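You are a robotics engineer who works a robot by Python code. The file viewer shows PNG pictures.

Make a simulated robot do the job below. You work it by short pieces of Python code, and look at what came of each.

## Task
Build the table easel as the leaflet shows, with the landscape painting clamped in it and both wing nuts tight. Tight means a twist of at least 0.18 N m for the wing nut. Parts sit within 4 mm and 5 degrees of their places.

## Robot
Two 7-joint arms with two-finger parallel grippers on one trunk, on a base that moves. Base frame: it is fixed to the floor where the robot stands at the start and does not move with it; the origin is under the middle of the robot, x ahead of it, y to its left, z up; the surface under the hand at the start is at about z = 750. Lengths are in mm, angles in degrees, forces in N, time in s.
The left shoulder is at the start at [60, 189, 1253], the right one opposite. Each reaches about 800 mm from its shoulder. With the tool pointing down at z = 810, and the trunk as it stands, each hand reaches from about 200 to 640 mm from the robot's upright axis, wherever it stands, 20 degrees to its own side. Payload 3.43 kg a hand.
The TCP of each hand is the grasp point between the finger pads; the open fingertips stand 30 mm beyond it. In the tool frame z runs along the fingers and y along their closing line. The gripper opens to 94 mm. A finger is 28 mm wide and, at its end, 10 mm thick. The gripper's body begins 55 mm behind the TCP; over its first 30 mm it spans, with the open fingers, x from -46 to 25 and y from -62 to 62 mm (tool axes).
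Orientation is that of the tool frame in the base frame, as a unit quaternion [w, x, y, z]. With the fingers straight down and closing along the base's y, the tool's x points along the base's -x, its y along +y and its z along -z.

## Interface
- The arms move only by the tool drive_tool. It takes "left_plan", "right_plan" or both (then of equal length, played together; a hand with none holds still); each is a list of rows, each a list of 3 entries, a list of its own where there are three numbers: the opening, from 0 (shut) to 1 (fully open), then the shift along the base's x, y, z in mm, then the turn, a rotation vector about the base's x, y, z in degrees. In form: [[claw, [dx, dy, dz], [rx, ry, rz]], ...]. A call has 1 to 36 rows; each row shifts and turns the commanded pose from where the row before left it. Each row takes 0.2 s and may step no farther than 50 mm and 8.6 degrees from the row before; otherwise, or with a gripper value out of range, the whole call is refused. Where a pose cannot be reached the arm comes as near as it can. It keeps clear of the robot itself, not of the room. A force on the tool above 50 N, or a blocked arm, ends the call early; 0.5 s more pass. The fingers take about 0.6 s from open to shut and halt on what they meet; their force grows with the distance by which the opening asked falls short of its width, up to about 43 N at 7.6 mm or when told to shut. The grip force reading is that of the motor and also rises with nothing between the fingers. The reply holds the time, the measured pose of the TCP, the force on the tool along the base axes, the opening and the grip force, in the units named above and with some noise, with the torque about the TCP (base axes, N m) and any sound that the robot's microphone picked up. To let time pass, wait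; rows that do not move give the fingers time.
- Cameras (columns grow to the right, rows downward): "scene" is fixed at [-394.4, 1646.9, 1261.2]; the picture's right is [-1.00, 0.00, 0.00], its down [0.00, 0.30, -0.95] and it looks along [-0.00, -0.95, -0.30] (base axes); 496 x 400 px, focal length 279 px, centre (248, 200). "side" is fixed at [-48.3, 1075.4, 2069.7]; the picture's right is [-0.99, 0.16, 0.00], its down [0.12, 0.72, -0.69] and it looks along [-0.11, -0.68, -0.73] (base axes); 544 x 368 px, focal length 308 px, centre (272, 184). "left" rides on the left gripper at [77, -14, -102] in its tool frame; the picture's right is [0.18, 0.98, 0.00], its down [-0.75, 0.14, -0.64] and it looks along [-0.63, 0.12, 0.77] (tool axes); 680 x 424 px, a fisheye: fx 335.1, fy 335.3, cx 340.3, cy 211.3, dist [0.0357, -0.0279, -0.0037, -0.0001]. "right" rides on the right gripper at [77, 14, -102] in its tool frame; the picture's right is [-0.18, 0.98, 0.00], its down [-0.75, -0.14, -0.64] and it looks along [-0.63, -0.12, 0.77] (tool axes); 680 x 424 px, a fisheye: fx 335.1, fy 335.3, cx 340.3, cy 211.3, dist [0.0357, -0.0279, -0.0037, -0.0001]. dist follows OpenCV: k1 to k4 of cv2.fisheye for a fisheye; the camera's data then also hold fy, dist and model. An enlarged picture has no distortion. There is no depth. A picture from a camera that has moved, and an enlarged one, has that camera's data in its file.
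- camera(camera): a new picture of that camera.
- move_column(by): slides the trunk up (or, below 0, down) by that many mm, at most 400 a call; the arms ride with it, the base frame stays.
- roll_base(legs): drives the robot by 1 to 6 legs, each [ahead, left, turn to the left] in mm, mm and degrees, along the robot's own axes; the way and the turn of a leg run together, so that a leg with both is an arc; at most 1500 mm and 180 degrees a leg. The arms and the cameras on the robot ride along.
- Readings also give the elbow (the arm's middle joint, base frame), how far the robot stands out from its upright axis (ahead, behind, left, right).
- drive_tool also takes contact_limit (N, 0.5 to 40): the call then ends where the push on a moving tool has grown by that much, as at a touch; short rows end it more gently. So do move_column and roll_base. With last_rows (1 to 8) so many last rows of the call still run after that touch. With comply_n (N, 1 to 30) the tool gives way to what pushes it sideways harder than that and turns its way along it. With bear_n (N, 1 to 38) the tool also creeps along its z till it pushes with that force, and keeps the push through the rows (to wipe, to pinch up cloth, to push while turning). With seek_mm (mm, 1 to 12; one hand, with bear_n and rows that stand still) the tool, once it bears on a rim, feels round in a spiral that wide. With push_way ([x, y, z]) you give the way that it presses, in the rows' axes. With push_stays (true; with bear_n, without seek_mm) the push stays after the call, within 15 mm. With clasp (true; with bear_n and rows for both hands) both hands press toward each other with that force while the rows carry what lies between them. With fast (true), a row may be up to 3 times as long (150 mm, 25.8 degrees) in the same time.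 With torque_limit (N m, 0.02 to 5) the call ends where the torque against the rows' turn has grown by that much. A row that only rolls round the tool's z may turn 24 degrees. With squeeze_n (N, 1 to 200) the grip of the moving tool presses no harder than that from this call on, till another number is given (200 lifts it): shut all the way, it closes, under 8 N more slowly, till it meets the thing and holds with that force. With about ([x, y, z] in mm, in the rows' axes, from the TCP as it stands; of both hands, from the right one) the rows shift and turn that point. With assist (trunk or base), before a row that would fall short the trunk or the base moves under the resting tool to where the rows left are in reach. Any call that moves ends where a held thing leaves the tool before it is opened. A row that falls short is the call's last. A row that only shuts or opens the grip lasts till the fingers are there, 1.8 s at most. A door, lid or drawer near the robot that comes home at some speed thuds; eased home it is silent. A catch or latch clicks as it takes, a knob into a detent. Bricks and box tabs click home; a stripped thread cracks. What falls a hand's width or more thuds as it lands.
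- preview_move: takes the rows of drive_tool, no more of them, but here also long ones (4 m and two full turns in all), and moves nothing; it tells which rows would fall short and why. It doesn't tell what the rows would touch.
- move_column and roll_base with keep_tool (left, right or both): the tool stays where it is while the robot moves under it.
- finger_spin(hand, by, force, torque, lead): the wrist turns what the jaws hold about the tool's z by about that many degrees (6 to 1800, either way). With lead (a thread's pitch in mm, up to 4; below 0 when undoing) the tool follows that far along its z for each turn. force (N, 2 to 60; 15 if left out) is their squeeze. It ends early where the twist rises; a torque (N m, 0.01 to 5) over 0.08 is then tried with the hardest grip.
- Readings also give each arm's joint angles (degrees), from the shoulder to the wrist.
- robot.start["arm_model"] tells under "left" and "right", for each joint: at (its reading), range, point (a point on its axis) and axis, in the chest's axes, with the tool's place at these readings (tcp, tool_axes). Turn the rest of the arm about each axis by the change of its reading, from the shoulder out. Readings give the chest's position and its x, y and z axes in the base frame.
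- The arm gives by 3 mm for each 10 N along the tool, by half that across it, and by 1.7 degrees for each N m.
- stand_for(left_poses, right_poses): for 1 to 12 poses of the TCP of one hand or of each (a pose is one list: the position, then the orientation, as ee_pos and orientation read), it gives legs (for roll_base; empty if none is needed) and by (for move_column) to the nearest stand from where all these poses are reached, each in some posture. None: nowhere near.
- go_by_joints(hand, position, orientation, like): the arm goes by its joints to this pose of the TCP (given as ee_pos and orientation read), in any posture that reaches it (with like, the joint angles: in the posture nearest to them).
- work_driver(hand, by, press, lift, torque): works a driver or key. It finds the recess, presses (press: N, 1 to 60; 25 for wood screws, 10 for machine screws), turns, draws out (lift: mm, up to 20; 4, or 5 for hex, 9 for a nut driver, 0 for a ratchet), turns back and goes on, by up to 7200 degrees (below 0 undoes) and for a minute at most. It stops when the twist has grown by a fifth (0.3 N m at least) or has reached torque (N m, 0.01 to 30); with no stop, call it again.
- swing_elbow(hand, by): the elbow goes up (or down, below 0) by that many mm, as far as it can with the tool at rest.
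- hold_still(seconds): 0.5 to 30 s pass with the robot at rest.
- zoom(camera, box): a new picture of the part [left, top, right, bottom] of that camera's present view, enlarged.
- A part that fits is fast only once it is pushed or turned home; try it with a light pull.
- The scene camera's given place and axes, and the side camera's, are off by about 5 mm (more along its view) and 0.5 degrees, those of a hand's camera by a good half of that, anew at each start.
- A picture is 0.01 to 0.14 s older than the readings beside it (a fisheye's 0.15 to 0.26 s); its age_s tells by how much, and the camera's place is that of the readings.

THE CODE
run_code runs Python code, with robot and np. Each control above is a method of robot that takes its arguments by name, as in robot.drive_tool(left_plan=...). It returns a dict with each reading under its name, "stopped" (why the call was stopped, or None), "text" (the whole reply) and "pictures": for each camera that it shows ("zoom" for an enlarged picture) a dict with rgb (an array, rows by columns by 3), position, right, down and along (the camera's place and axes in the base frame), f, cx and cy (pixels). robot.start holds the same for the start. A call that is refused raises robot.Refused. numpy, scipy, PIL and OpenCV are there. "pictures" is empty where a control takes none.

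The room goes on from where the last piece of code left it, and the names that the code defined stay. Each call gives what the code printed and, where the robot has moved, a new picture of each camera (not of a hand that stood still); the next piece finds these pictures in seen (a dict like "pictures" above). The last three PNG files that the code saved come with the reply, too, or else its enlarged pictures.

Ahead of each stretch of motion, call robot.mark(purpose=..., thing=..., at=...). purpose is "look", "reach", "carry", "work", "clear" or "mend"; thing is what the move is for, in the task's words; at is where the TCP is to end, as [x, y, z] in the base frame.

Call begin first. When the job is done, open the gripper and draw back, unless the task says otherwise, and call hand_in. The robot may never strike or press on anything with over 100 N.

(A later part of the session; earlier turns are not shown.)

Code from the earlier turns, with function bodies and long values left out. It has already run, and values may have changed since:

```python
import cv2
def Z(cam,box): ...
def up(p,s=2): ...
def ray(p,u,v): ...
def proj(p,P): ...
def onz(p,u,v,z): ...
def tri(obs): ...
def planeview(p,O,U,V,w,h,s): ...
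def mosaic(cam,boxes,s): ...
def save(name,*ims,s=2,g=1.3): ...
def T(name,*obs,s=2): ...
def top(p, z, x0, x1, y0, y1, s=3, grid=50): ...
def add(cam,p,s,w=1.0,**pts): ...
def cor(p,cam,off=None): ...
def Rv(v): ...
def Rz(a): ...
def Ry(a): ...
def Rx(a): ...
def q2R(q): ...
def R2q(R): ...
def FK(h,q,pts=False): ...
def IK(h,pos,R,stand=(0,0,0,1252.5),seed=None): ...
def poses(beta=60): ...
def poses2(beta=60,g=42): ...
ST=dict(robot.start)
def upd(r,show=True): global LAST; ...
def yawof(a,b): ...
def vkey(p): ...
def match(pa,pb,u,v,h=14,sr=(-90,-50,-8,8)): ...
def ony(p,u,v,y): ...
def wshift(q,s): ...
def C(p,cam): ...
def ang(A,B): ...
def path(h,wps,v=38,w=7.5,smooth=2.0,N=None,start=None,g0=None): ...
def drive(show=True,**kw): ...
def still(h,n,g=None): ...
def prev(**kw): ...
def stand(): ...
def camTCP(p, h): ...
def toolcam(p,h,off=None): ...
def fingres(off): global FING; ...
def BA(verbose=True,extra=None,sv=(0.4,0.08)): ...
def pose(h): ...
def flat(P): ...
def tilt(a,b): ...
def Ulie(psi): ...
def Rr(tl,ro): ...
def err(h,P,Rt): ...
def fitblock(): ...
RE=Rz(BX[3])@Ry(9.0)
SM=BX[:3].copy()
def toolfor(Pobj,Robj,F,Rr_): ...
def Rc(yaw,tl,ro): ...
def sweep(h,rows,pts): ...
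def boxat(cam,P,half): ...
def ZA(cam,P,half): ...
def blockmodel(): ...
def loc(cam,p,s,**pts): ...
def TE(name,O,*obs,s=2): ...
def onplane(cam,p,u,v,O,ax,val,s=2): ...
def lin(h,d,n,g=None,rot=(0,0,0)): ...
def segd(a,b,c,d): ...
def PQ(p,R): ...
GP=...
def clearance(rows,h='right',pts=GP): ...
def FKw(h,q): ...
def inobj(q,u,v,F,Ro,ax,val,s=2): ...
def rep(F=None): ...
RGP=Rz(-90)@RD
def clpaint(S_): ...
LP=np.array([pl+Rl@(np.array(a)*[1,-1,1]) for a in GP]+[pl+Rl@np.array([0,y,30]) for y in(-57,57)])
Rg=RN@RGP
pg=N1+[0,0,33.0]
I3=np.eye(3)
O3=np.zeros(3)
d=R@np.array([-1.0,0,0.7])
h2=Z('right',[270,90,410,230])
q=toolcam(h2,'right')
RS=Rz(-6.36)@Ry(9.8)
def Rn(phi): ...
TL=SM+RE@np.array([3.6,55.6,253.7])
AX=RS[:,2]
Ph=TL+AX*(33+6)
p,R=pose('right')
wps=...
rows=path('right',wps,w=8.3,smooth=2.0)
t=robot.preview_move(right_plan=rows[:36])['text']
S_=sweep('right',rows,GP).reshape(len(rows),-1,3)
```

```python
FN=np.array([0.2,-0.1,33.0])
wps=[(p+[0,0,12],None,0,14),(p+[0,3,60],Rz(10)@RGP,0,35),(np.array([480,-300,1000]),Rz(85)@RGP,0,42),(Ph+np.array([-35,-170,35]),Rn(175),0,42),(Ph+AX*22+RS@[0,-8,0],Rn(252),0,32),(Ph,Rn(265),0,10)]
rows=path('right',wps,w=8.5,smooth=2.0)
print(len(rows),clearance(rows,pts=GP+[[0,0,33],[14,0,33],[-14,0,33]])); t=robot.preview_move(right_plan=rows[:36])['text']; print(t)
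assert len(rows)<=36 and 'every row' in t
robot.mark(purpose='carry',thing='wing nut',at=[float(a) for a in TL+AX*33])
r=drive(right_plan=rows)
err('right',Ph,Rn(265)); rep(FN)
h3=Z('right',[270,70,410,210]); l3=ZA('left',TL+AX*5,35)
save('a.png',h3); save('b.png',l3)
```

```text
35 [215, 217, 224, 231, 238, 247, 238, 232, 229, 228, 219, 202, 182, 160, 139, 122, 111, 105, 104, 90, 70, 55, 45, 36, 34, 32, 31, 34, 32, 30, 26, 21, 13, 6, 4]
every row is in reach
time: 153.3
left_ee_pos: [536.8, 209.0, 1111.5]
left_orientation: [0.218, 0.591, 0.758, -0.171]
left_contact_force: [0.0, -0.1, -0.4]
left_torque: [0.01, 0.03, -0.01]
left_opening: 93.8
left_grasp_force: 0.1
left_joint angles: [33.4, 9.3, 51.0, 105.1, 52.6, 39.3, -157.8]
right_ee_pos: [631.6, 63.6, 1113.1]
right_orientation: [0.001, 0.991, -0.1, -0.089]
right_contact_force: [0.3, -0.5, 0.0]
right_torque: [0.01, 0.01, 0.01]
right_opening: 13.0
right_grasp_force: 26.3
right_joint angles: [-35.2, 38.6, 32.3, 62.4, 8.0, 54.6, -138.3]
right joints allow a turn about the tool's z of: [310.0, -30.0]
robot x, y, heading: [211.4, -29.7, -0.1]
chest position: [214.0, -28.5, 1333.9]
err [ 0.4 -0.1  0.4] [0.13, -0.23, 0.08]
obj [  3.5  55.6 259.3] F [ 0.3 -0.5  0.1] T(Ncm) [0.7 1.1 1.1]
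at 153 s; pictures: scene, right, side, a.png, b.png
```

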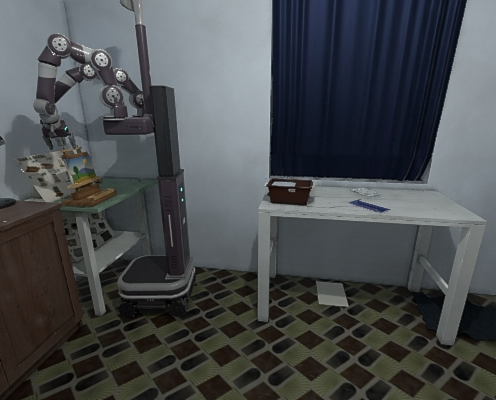

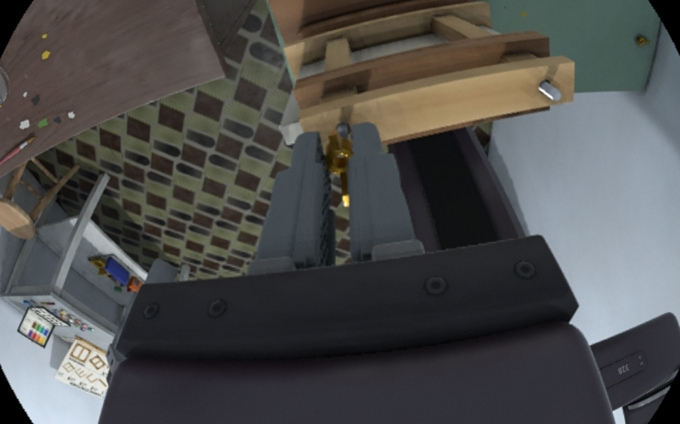

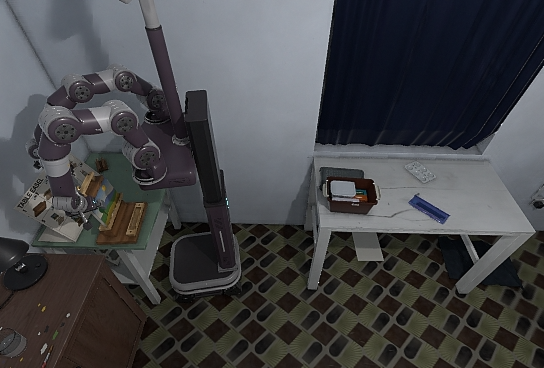

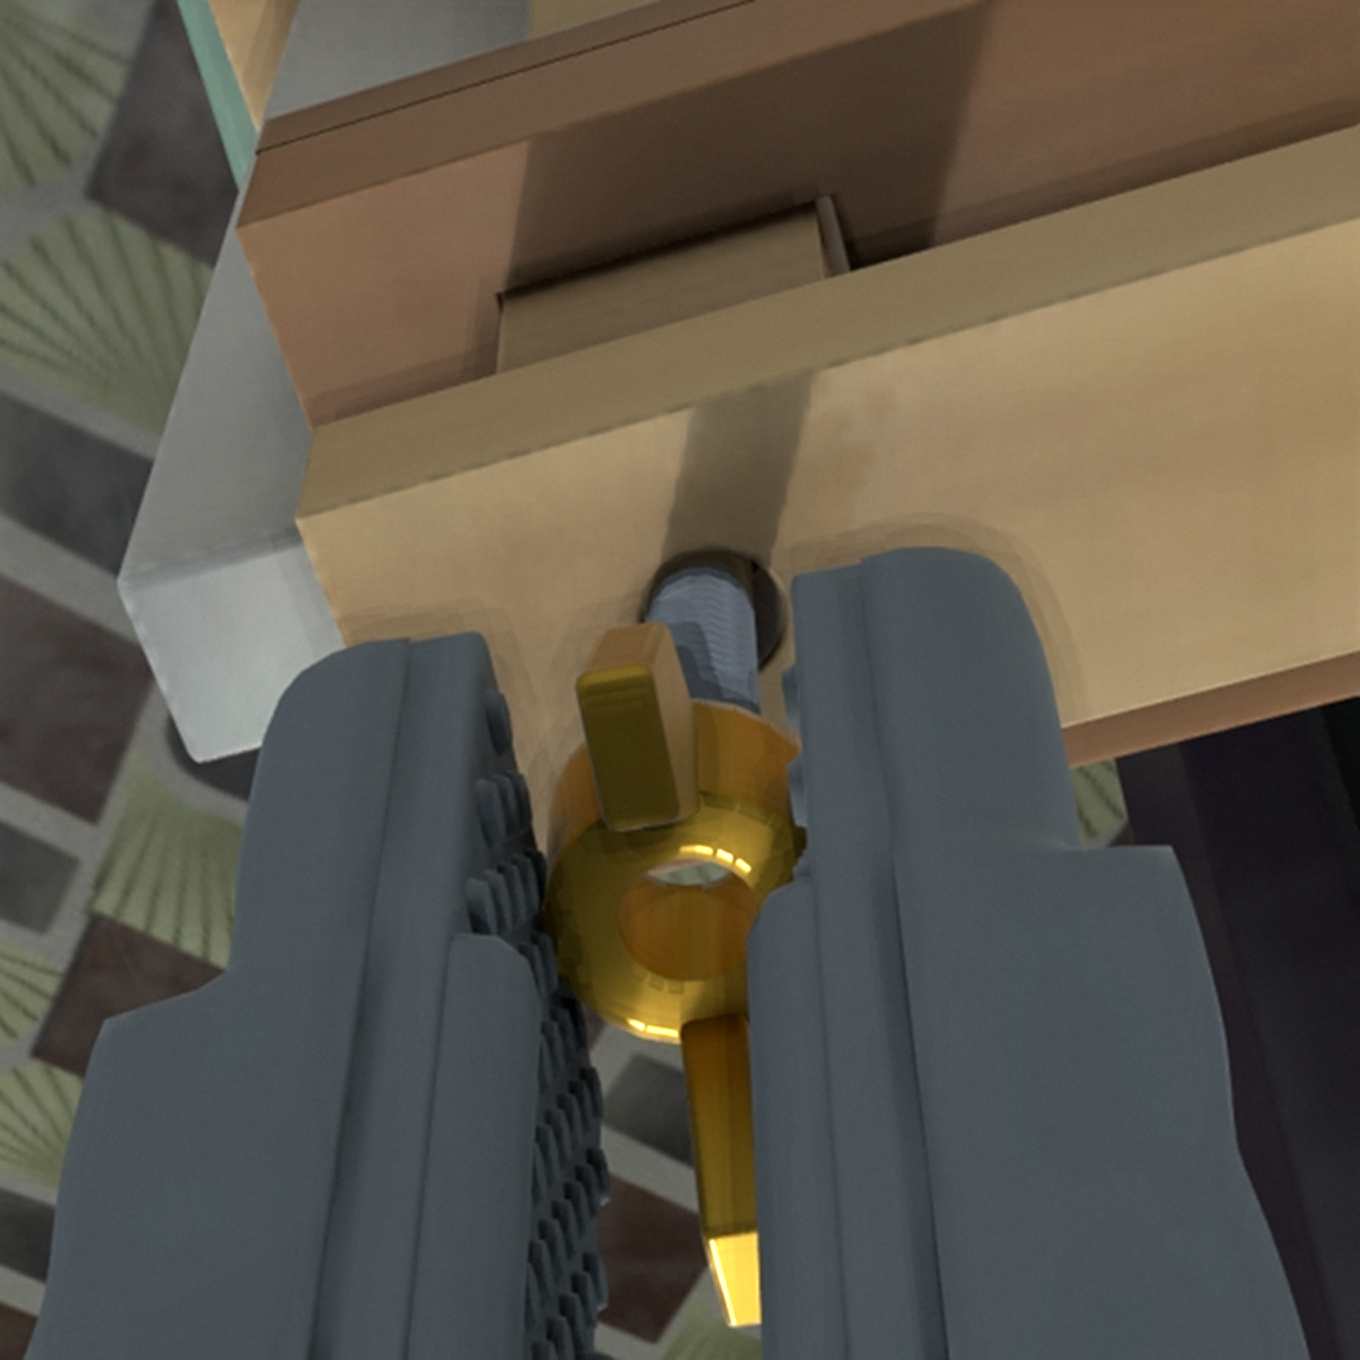

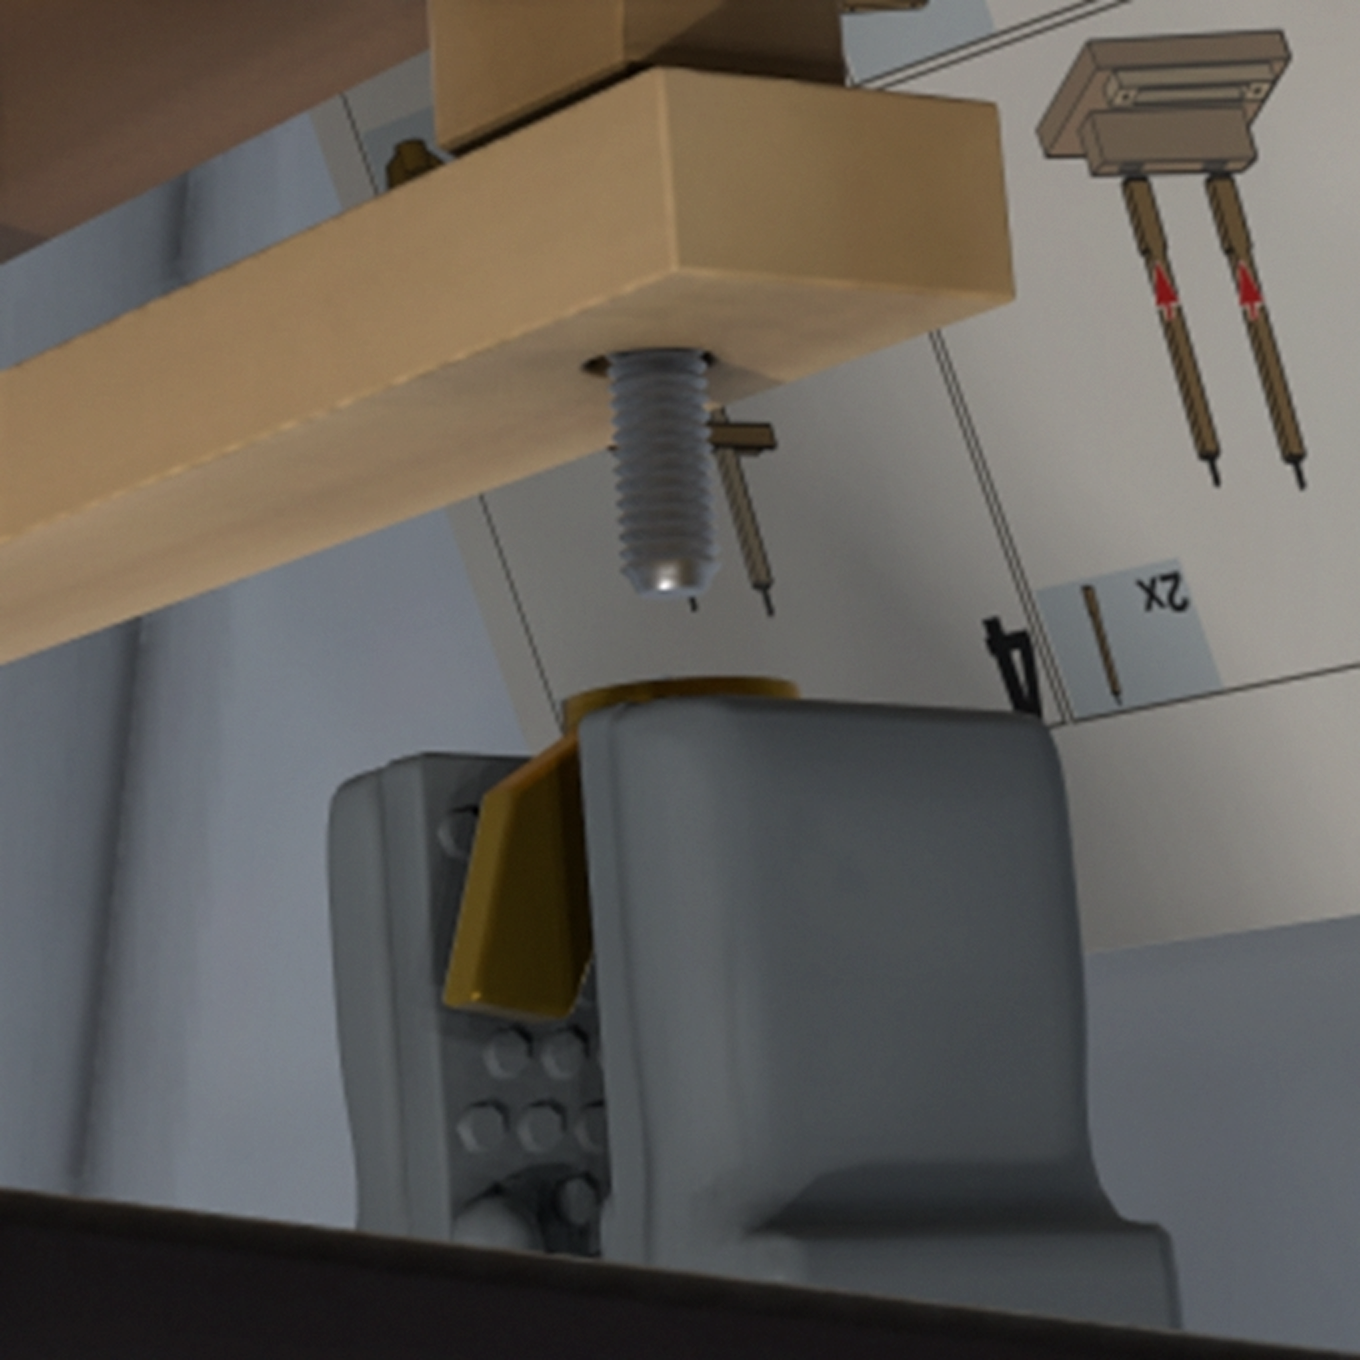

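```python
q=toolcam(h3,'right'); p,R=pose('right')
print('nut hole',inobj(q,690,920,O3,I3,2,25).round(2))
for z in(51,52,53):
    print(z,'bar hole near edge',inobj(q,706,549,O3,I3,2,z).round(2),'right edge',inobj(q,783,610,O3,I3,2,z).round(2),'left edge',inobj(q,643,615,O3,I3,2,z).round(2),'stud right',inobj(q,756,620,O3,I3,2,z).round(2),'BL corner',inobj(q,298,519,O3,I3,2,z).round(2),'back edge',inobj(q,1358,221,O3,I3,2,z).round(2),'front',inobj(q,1358,651,O3,I3,2,z).round(2))
print('stud right edge at nut',inobj(q,759,705,O3,I3,2,43).round(2))
a=onplane('left',l3,670,592,SM,1,55.6); b=onplane('left',l3,681,698,SM,1,55.6); c_=onplane('left',l3,657,363,SM,1,55.6); print(a.round(2),b.round(2),c_.round(2),'hole',onplane('left',l3,649,364,SM,1,55.6).round(2))
print(RE.T@R)
```

```text
nut hole [-0.3 -0.2 25. ]
51 bar hole near edge [ 6.2  2.1 51. ] right edge [ 2.   5.5 51. ] left edge [ 3.1 -1.9 51. ] stud right [ 1.7  4.  51. ] BL corner [ 11.8 -18.6  51. ] back edge [17.1 36.7 51. ] front [-6.1 35.7 51. ]
52 bar hole near edge [ 5.8  2.  52. ] right edge [ 1.6  5.5 52. ] left edge [ 2.7 -2.  52. ] stud right [ 1.2  4.  52. ] BL corner [ 11.4 -18.8  52. ] back edge [16.7 36.9 52. ] front [-6.7 35.9 52. ]
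53 bar hole near edge [ 5.3  2.  53. ] right edge [ 1.1  5.5 53. ] left edge [ 2.2 -2.  53. ] stud right [ 0.8  3.9 53. ] BL corner [ 11. -19.  53.] back edge [16.3 37.  53. ] front [-7.2 36.  53. ]
stud right edge at nut [ 0.9  3.8 43. ]
[  3.   55.6 253.9] [  3.4  55.6 260.2] [  3.1  55.6 240.2] hole [  2.5  55.6 240.3]
[[ 1.  -0.1 -0. ]
 [-0.1 -1.  -0. ]
 [-0.   0.  -1. ]]
at 153 s; pictures: none, as the robot has not moved
```

```python
rows=lin('right',RE@np.array([0.9,-1.3,0])-AX*3.0,2)+lin('right',-AX*7,7)
r=drive(right_plan=rows,contact_limit=3); rep(FN)
h3=Z('right',[270,70,410,210]); l3=ZA('left',TL+AX*5,35)
save('a.png',h3); save('b.png',l3)
```

```text
time: 155.4
left_ee_pos: [536.7, 209.0, 1111.5]
left_orientation: [0.218, 0.591, 0.758, -0.171]
left_contact_force: [0.2, -0.2, 0.9]
left_torque: [0.0, 0.02, -0.02]
left_opening: 93.8
left_grasp_force: 0.1
left_joint angles: [33.4, 9.3, 51.0, 105.1, 52.5, 39.3, -157.8]
right_ee_pos: [631.0, 61.5, 1108.2]
right_orientation: [0.001, 0.991, -0.1, -0.089]
right_contact_force: [-0.1, 0.3, 0.3]
right_torque: [0.04, -0.02, -0.02]
right_opening: 13.0
right_grasp_force: 25.3
right_joint angles: [-35.2, 38.9, 32.7, 62.4, 8.0, 53.9, -138.5]
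right joints allow a turn about the tool's z of: [310.0, -30.0]
robot x, y, heading: [211.4, -29.7, -0.1]
chest position: [214.0, -28.5, 1333.9]
stopped in row 8 (right hand): the force on the tool changed by as much as was asked; the commanded pose now lies on the row's line, as far along as the tool got
obj [  4.8  54.2 254.2] F [-0.2  0.3  0.3] T(Ncm) [ 4.5 -1.5 -1.3]
at 155 s; pictures: scene, right, side, a.png, b.png
```

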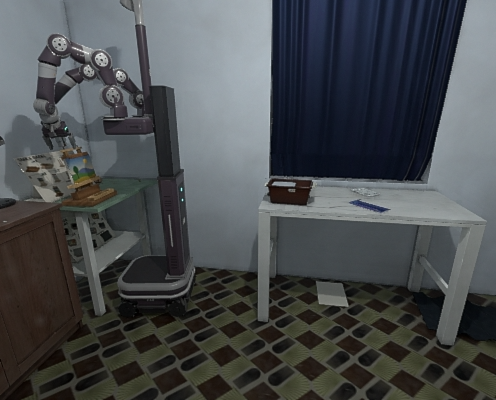

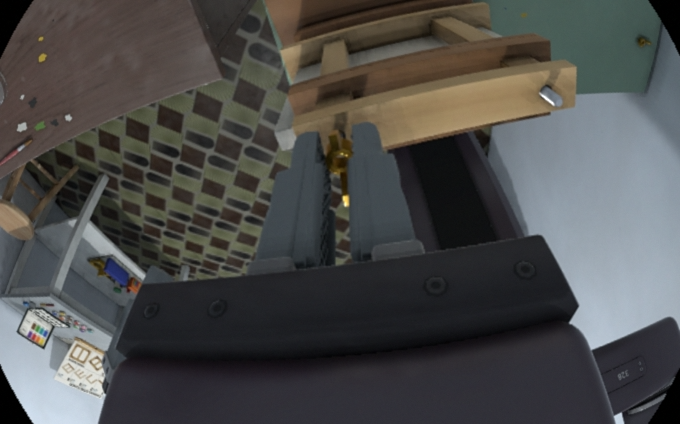

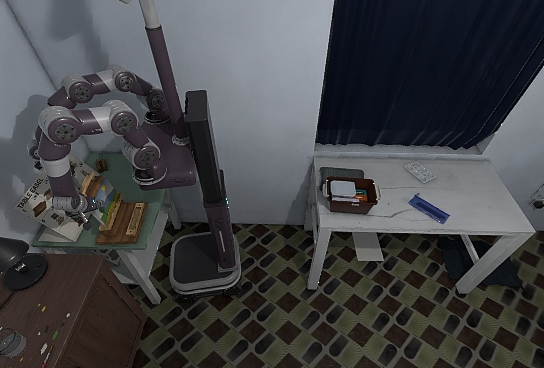

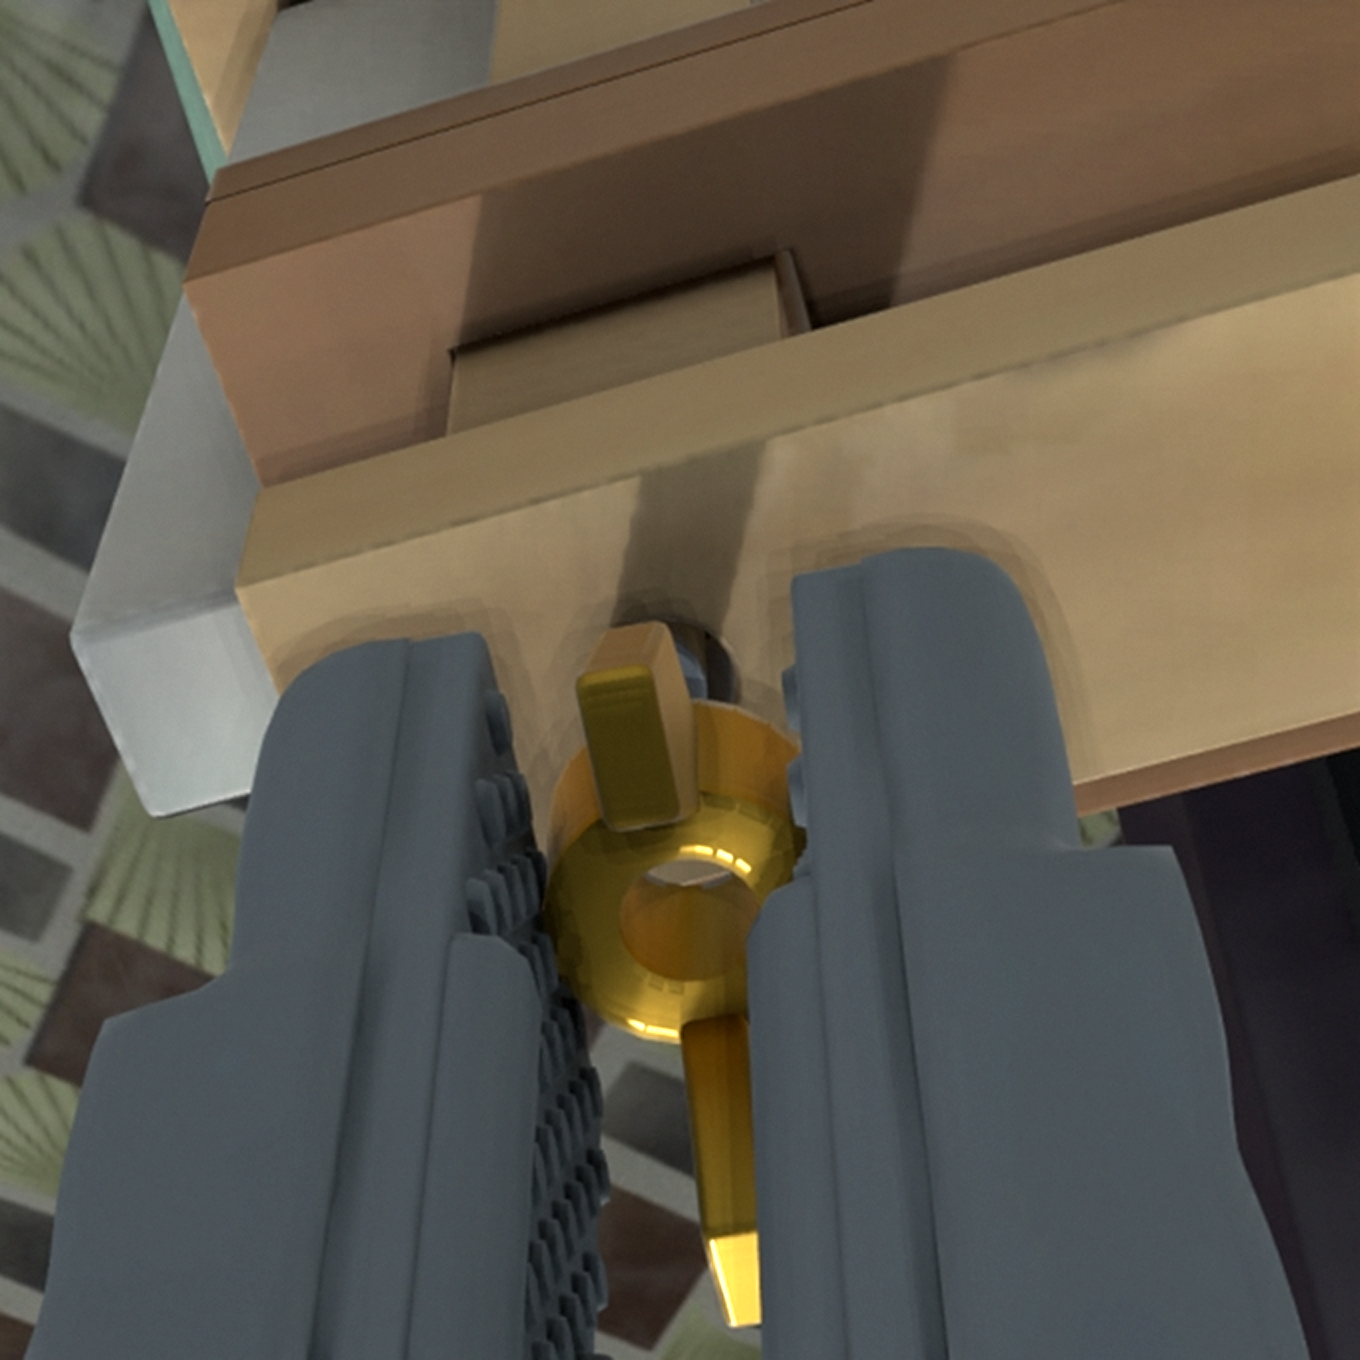

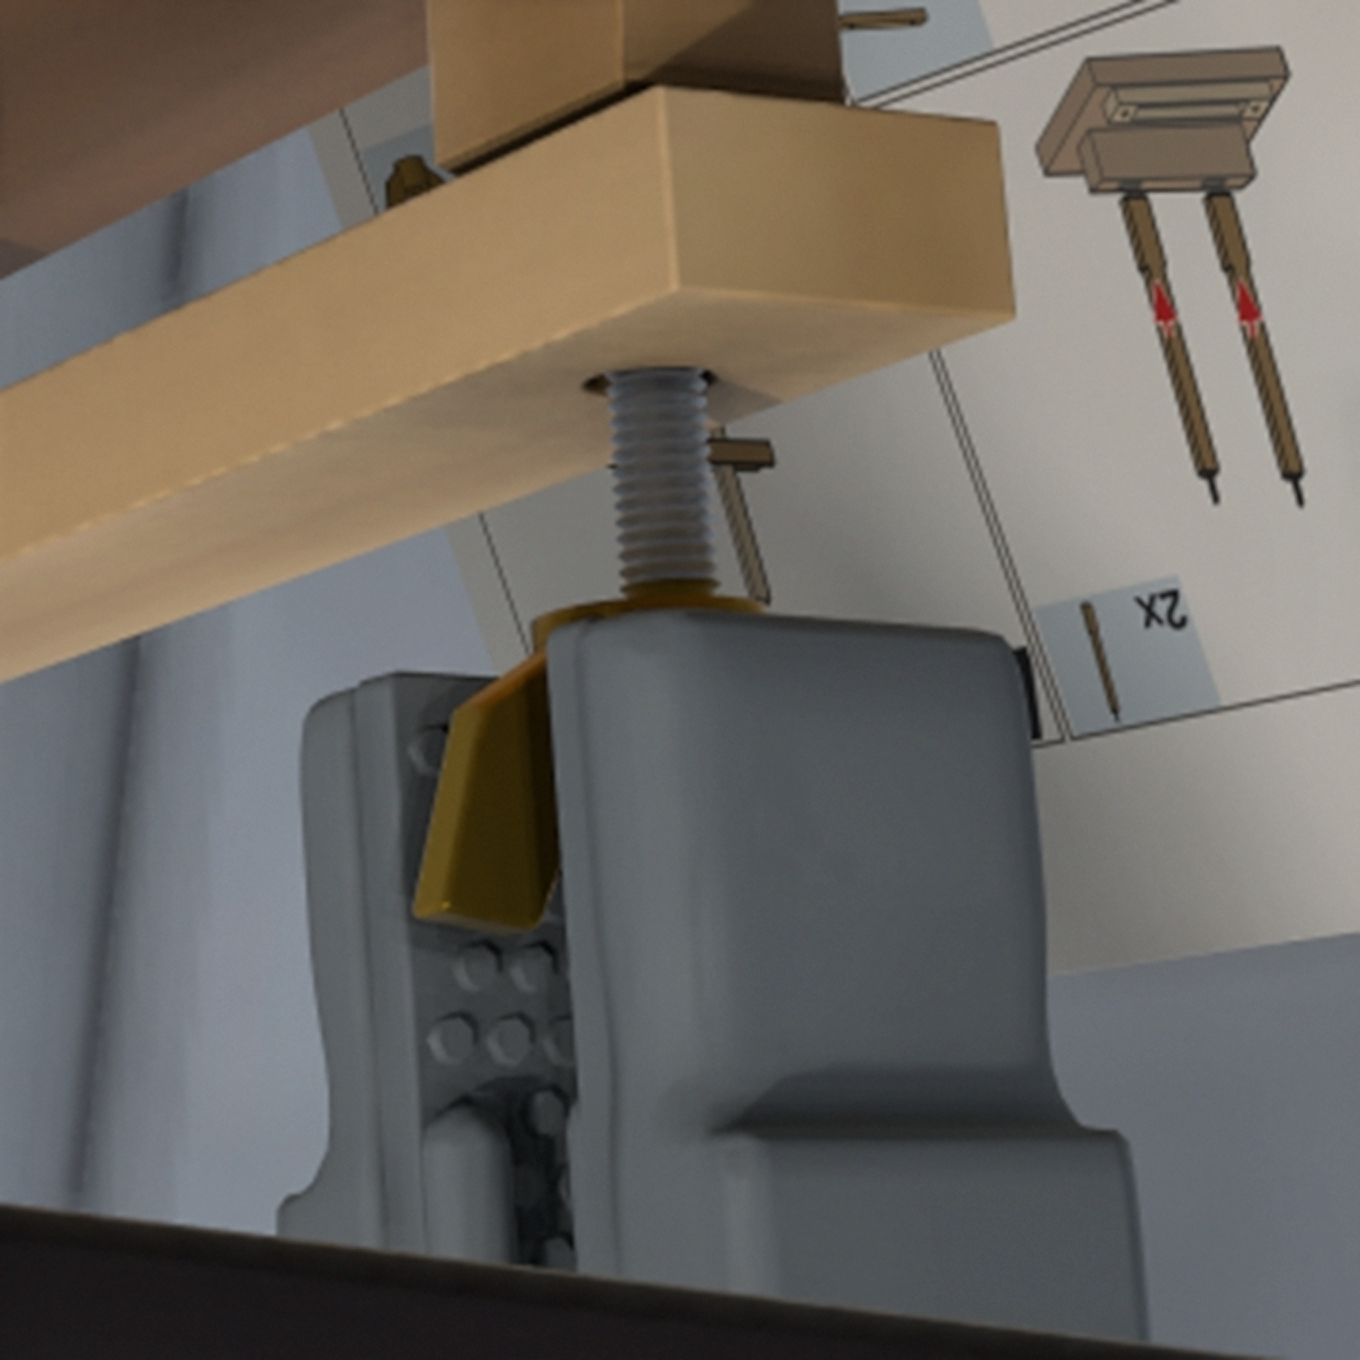

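```python
q=toolcam(h3,'right'); p,R=pose('right')
for z in(46.5,47.5):
    print(z,'right edge',inobj(q,737,683,O3,I3,2,z).round(2),'stud right',inobj(q,706,690,O3,I3,2,z).round(2),'BL corner',inobj(q,238,590,O3,I3,2,z).round(2),'back edge',inobj(q,1358,277,O3,I3,2,z).round(2),'front',inobj(q,1358,712,O3,I3,2,z).round(2))
a=onplane('left',l3,670,611,SM,1,55.6); b=onplane('left',l3,650,617,SM,1,55.6); c_=onplane('left',l3,657,381,SM,1,55.6); print(a.round(2),b.round(2),c_.round(2))
```

```text
46.5 right edge [ 0.6  2.7 46.5] stud right [ 0.5  1.  46.5] BL corner [ 10.5 -21.7  46.5] back edge [16.1 35.9 46.5] front [-7.3 34.9 46.5]
47.5 right edge [ 0.1  2.6 47.5] stud right [-0.   0.9 47.5] BL corner [ 10.1 -21.9  47.5] back edge [15.7 36.  47.5] front [-7.8 35.  47.5]
[  2.9  55.6 254.3] [  1.5  55.6 254.7] [  3.   55.6 240.5]
at 155 s; pictures: none, as the robot has not moved
```

```python
rows=lin('right',RE@np.array([0.3,1.5,0])+AX*0.3,2)
r=drive(False,right_plan=rows); rep(FN); print(ST['right_ee_pos'])
h3=Z('right',[270,70,410,210]); l3=ZA('left',TL+AX*5,35)
save('a.png',h3); save('b.png',l3)
```

```text
obj [  3.3  55.8 253.4] F [-0.1  0.6  0.2] T(Ncm) [-2.9 -2.3  0.6]
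[631.0, 62.9, 1107.5]
at 156 s; pictures: scene, side, a.png, b.png
```

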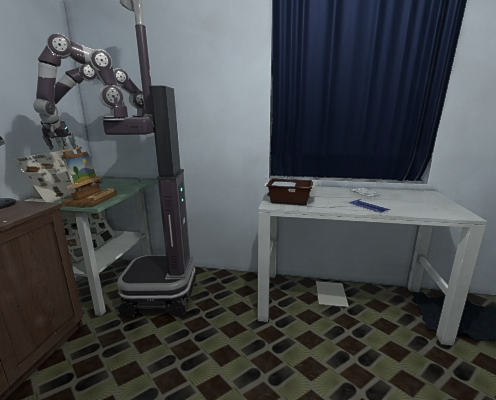

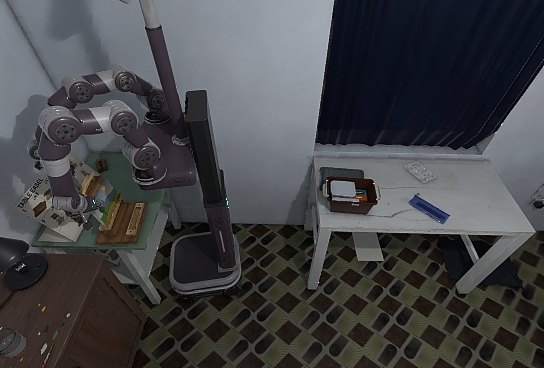

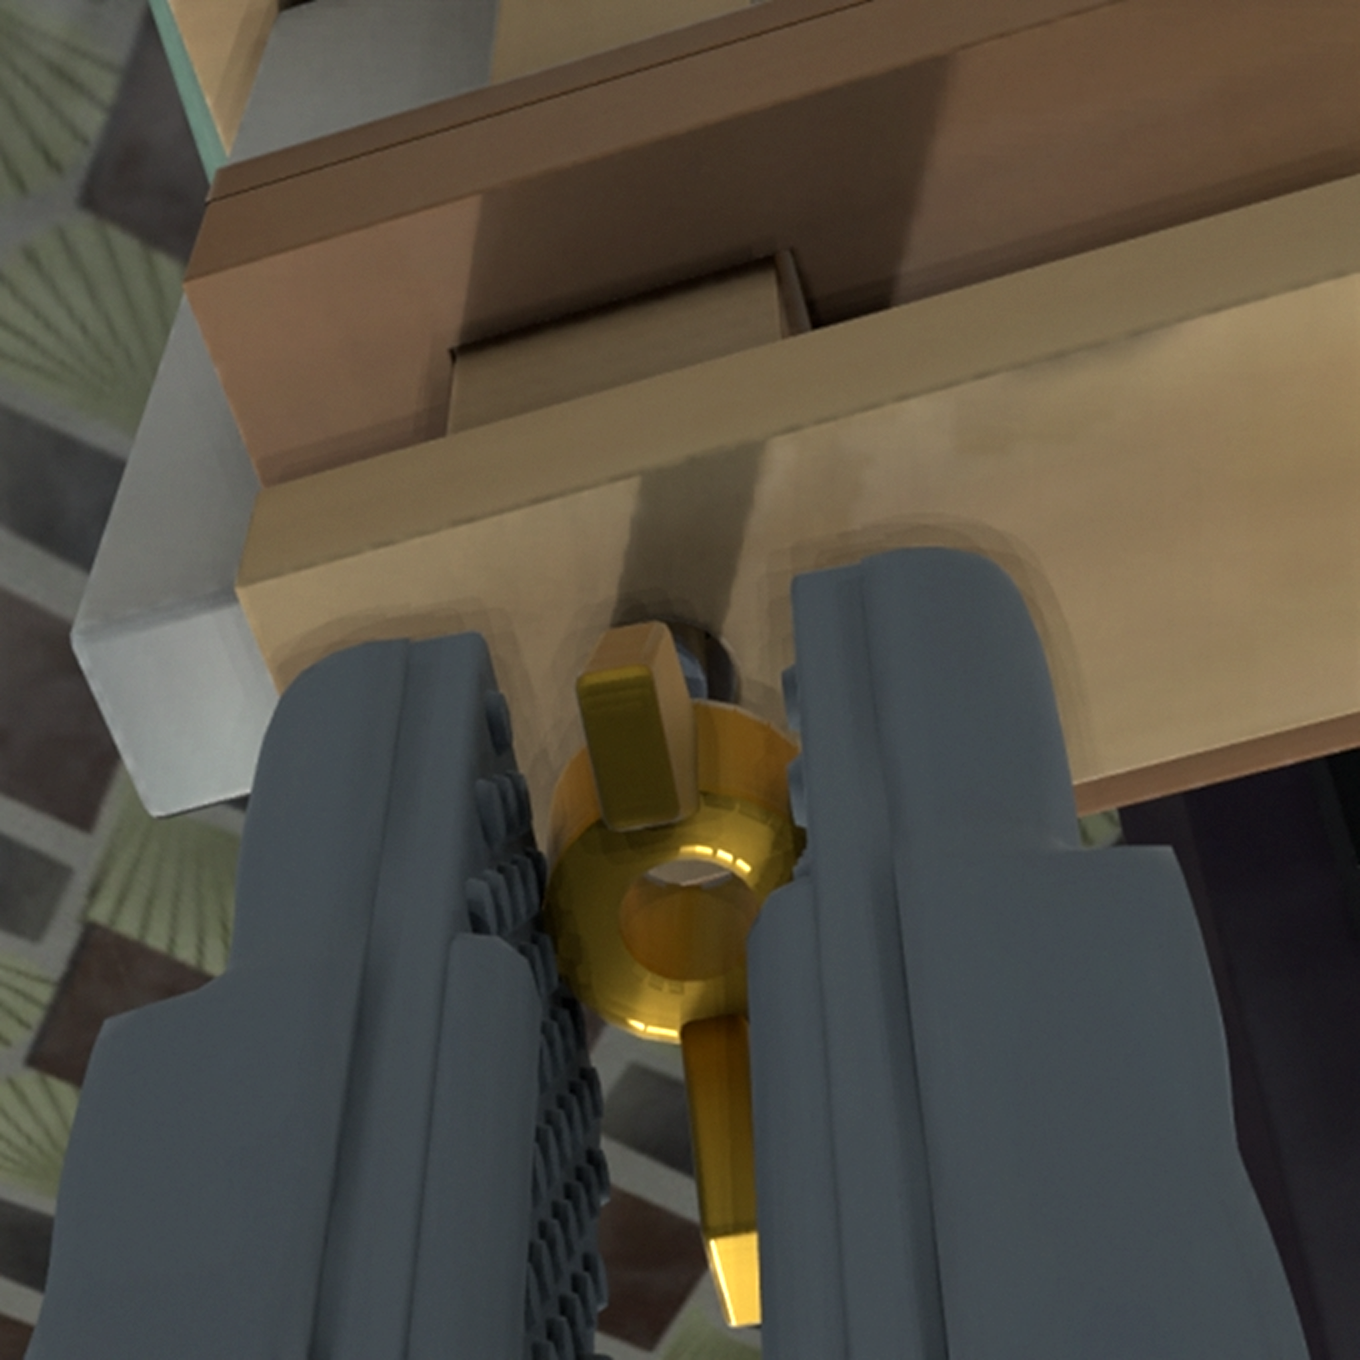

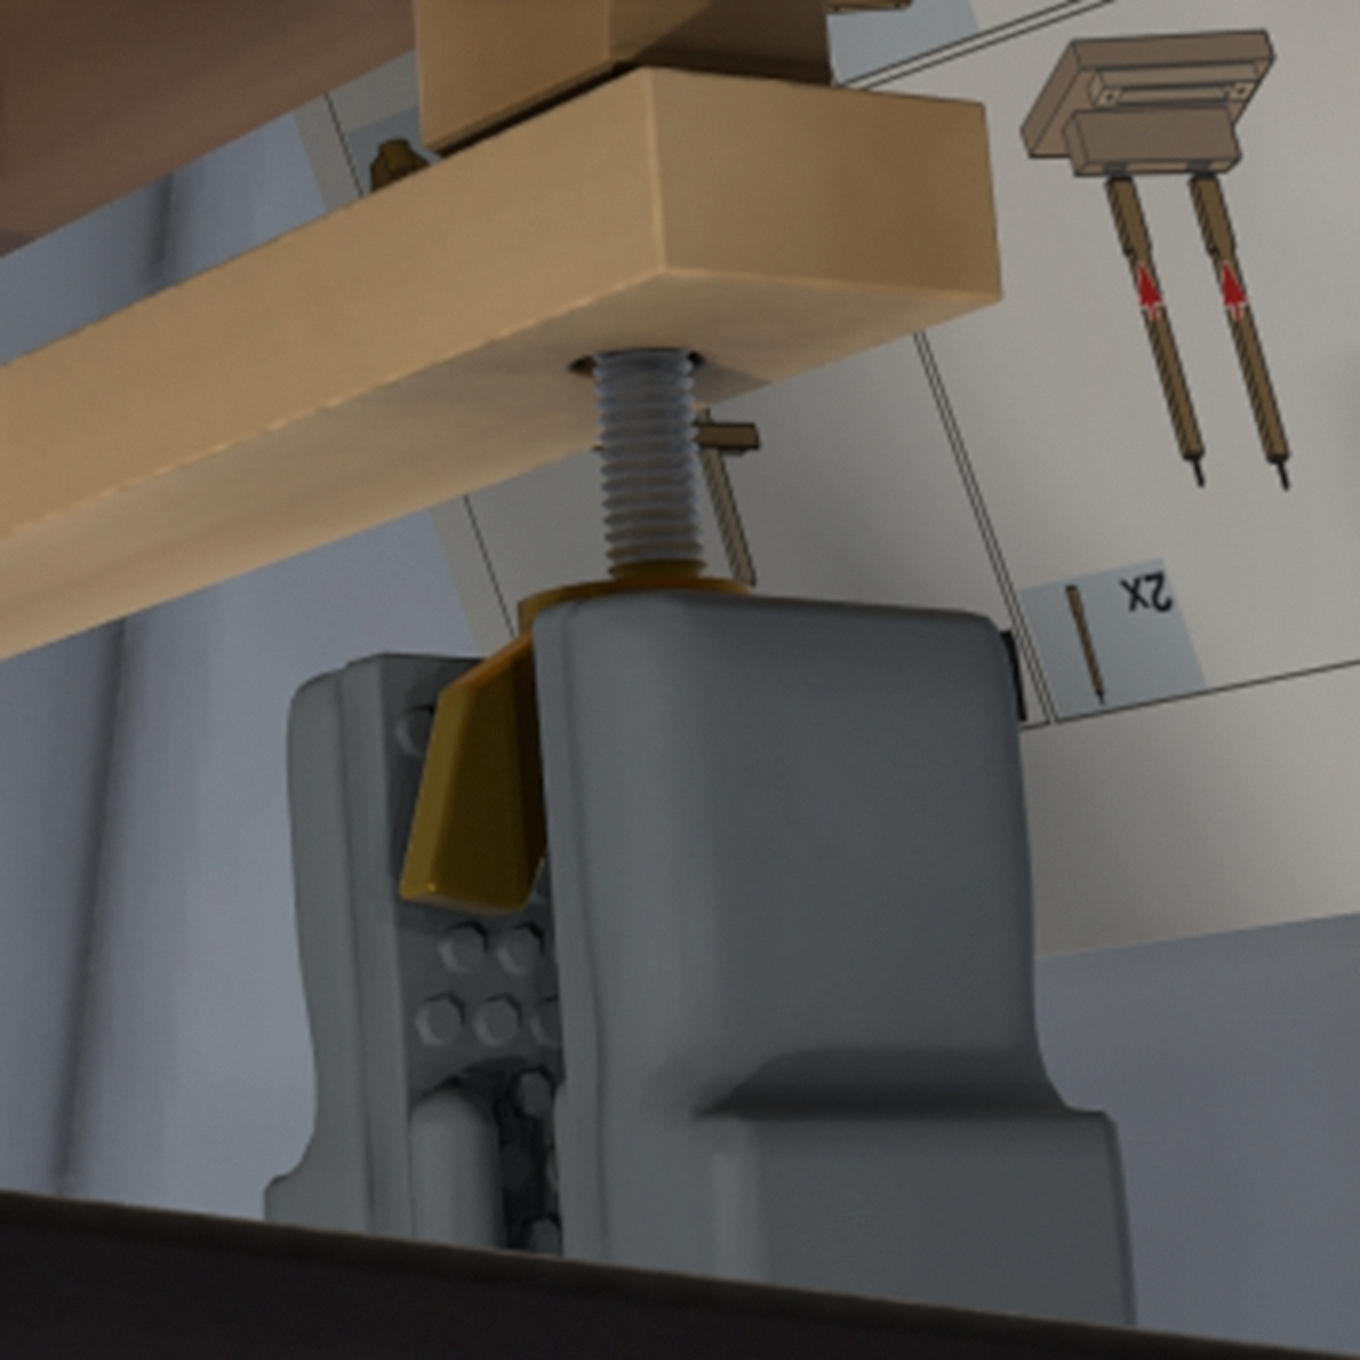

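```python
def gray(p): return cv2.cvtColor(p['rgb'],cv2.COLOR_RGB2GRAY).astype(np.float32)
def track(ref,cur,u,v,half=35,search=60):
    u,v=int(round(u/2)),int(round(v/2)); a=gray(ref)[v-half:v+half,u-half:u+half]
    x0,y0=max(0,u-half-search),max(0,v-half-search); b=gray(cur)[y0:v+half+search,x0:u+half+search]
    m=cv2.matchTemplate(b,a,cv2.TM_CCOEFF_NORMED); _,s,_,(i,j)=cv2.minMaxLoc(m)
    return 2*(x0+i+half),2*(y0+j+half),s
href=h3
for k in range(4):
    r=drive(False,right_plan=lin('right',RE@np.array([0.1,0.8,0]),1))
    h3=Z('right',[270,70,410,210]); u,v,s=track(href,h3,238,590,half=22)
    d=inobj(q,u,v,O3,I3,2,47)-inobj(q,238,590,O3,I3,2,47); print(k,u,v,round(s,2),d.round(2),ST['right_contact_force'])
    if d[1]>1.1: break
l3=ZA('left',TL+AX*5,35); save('a.png',h3); save('b.png',l3)
```

```text
0 256 584 0.99 [0.1 1.  0. ] [-1.0, -0.7, -0.7]
1 280 578 0.99 [0.2 2.3 0. ] [0.0, -0.9, -0.2]
at 157 s; pictures: scene, side, a.png, b.png
```

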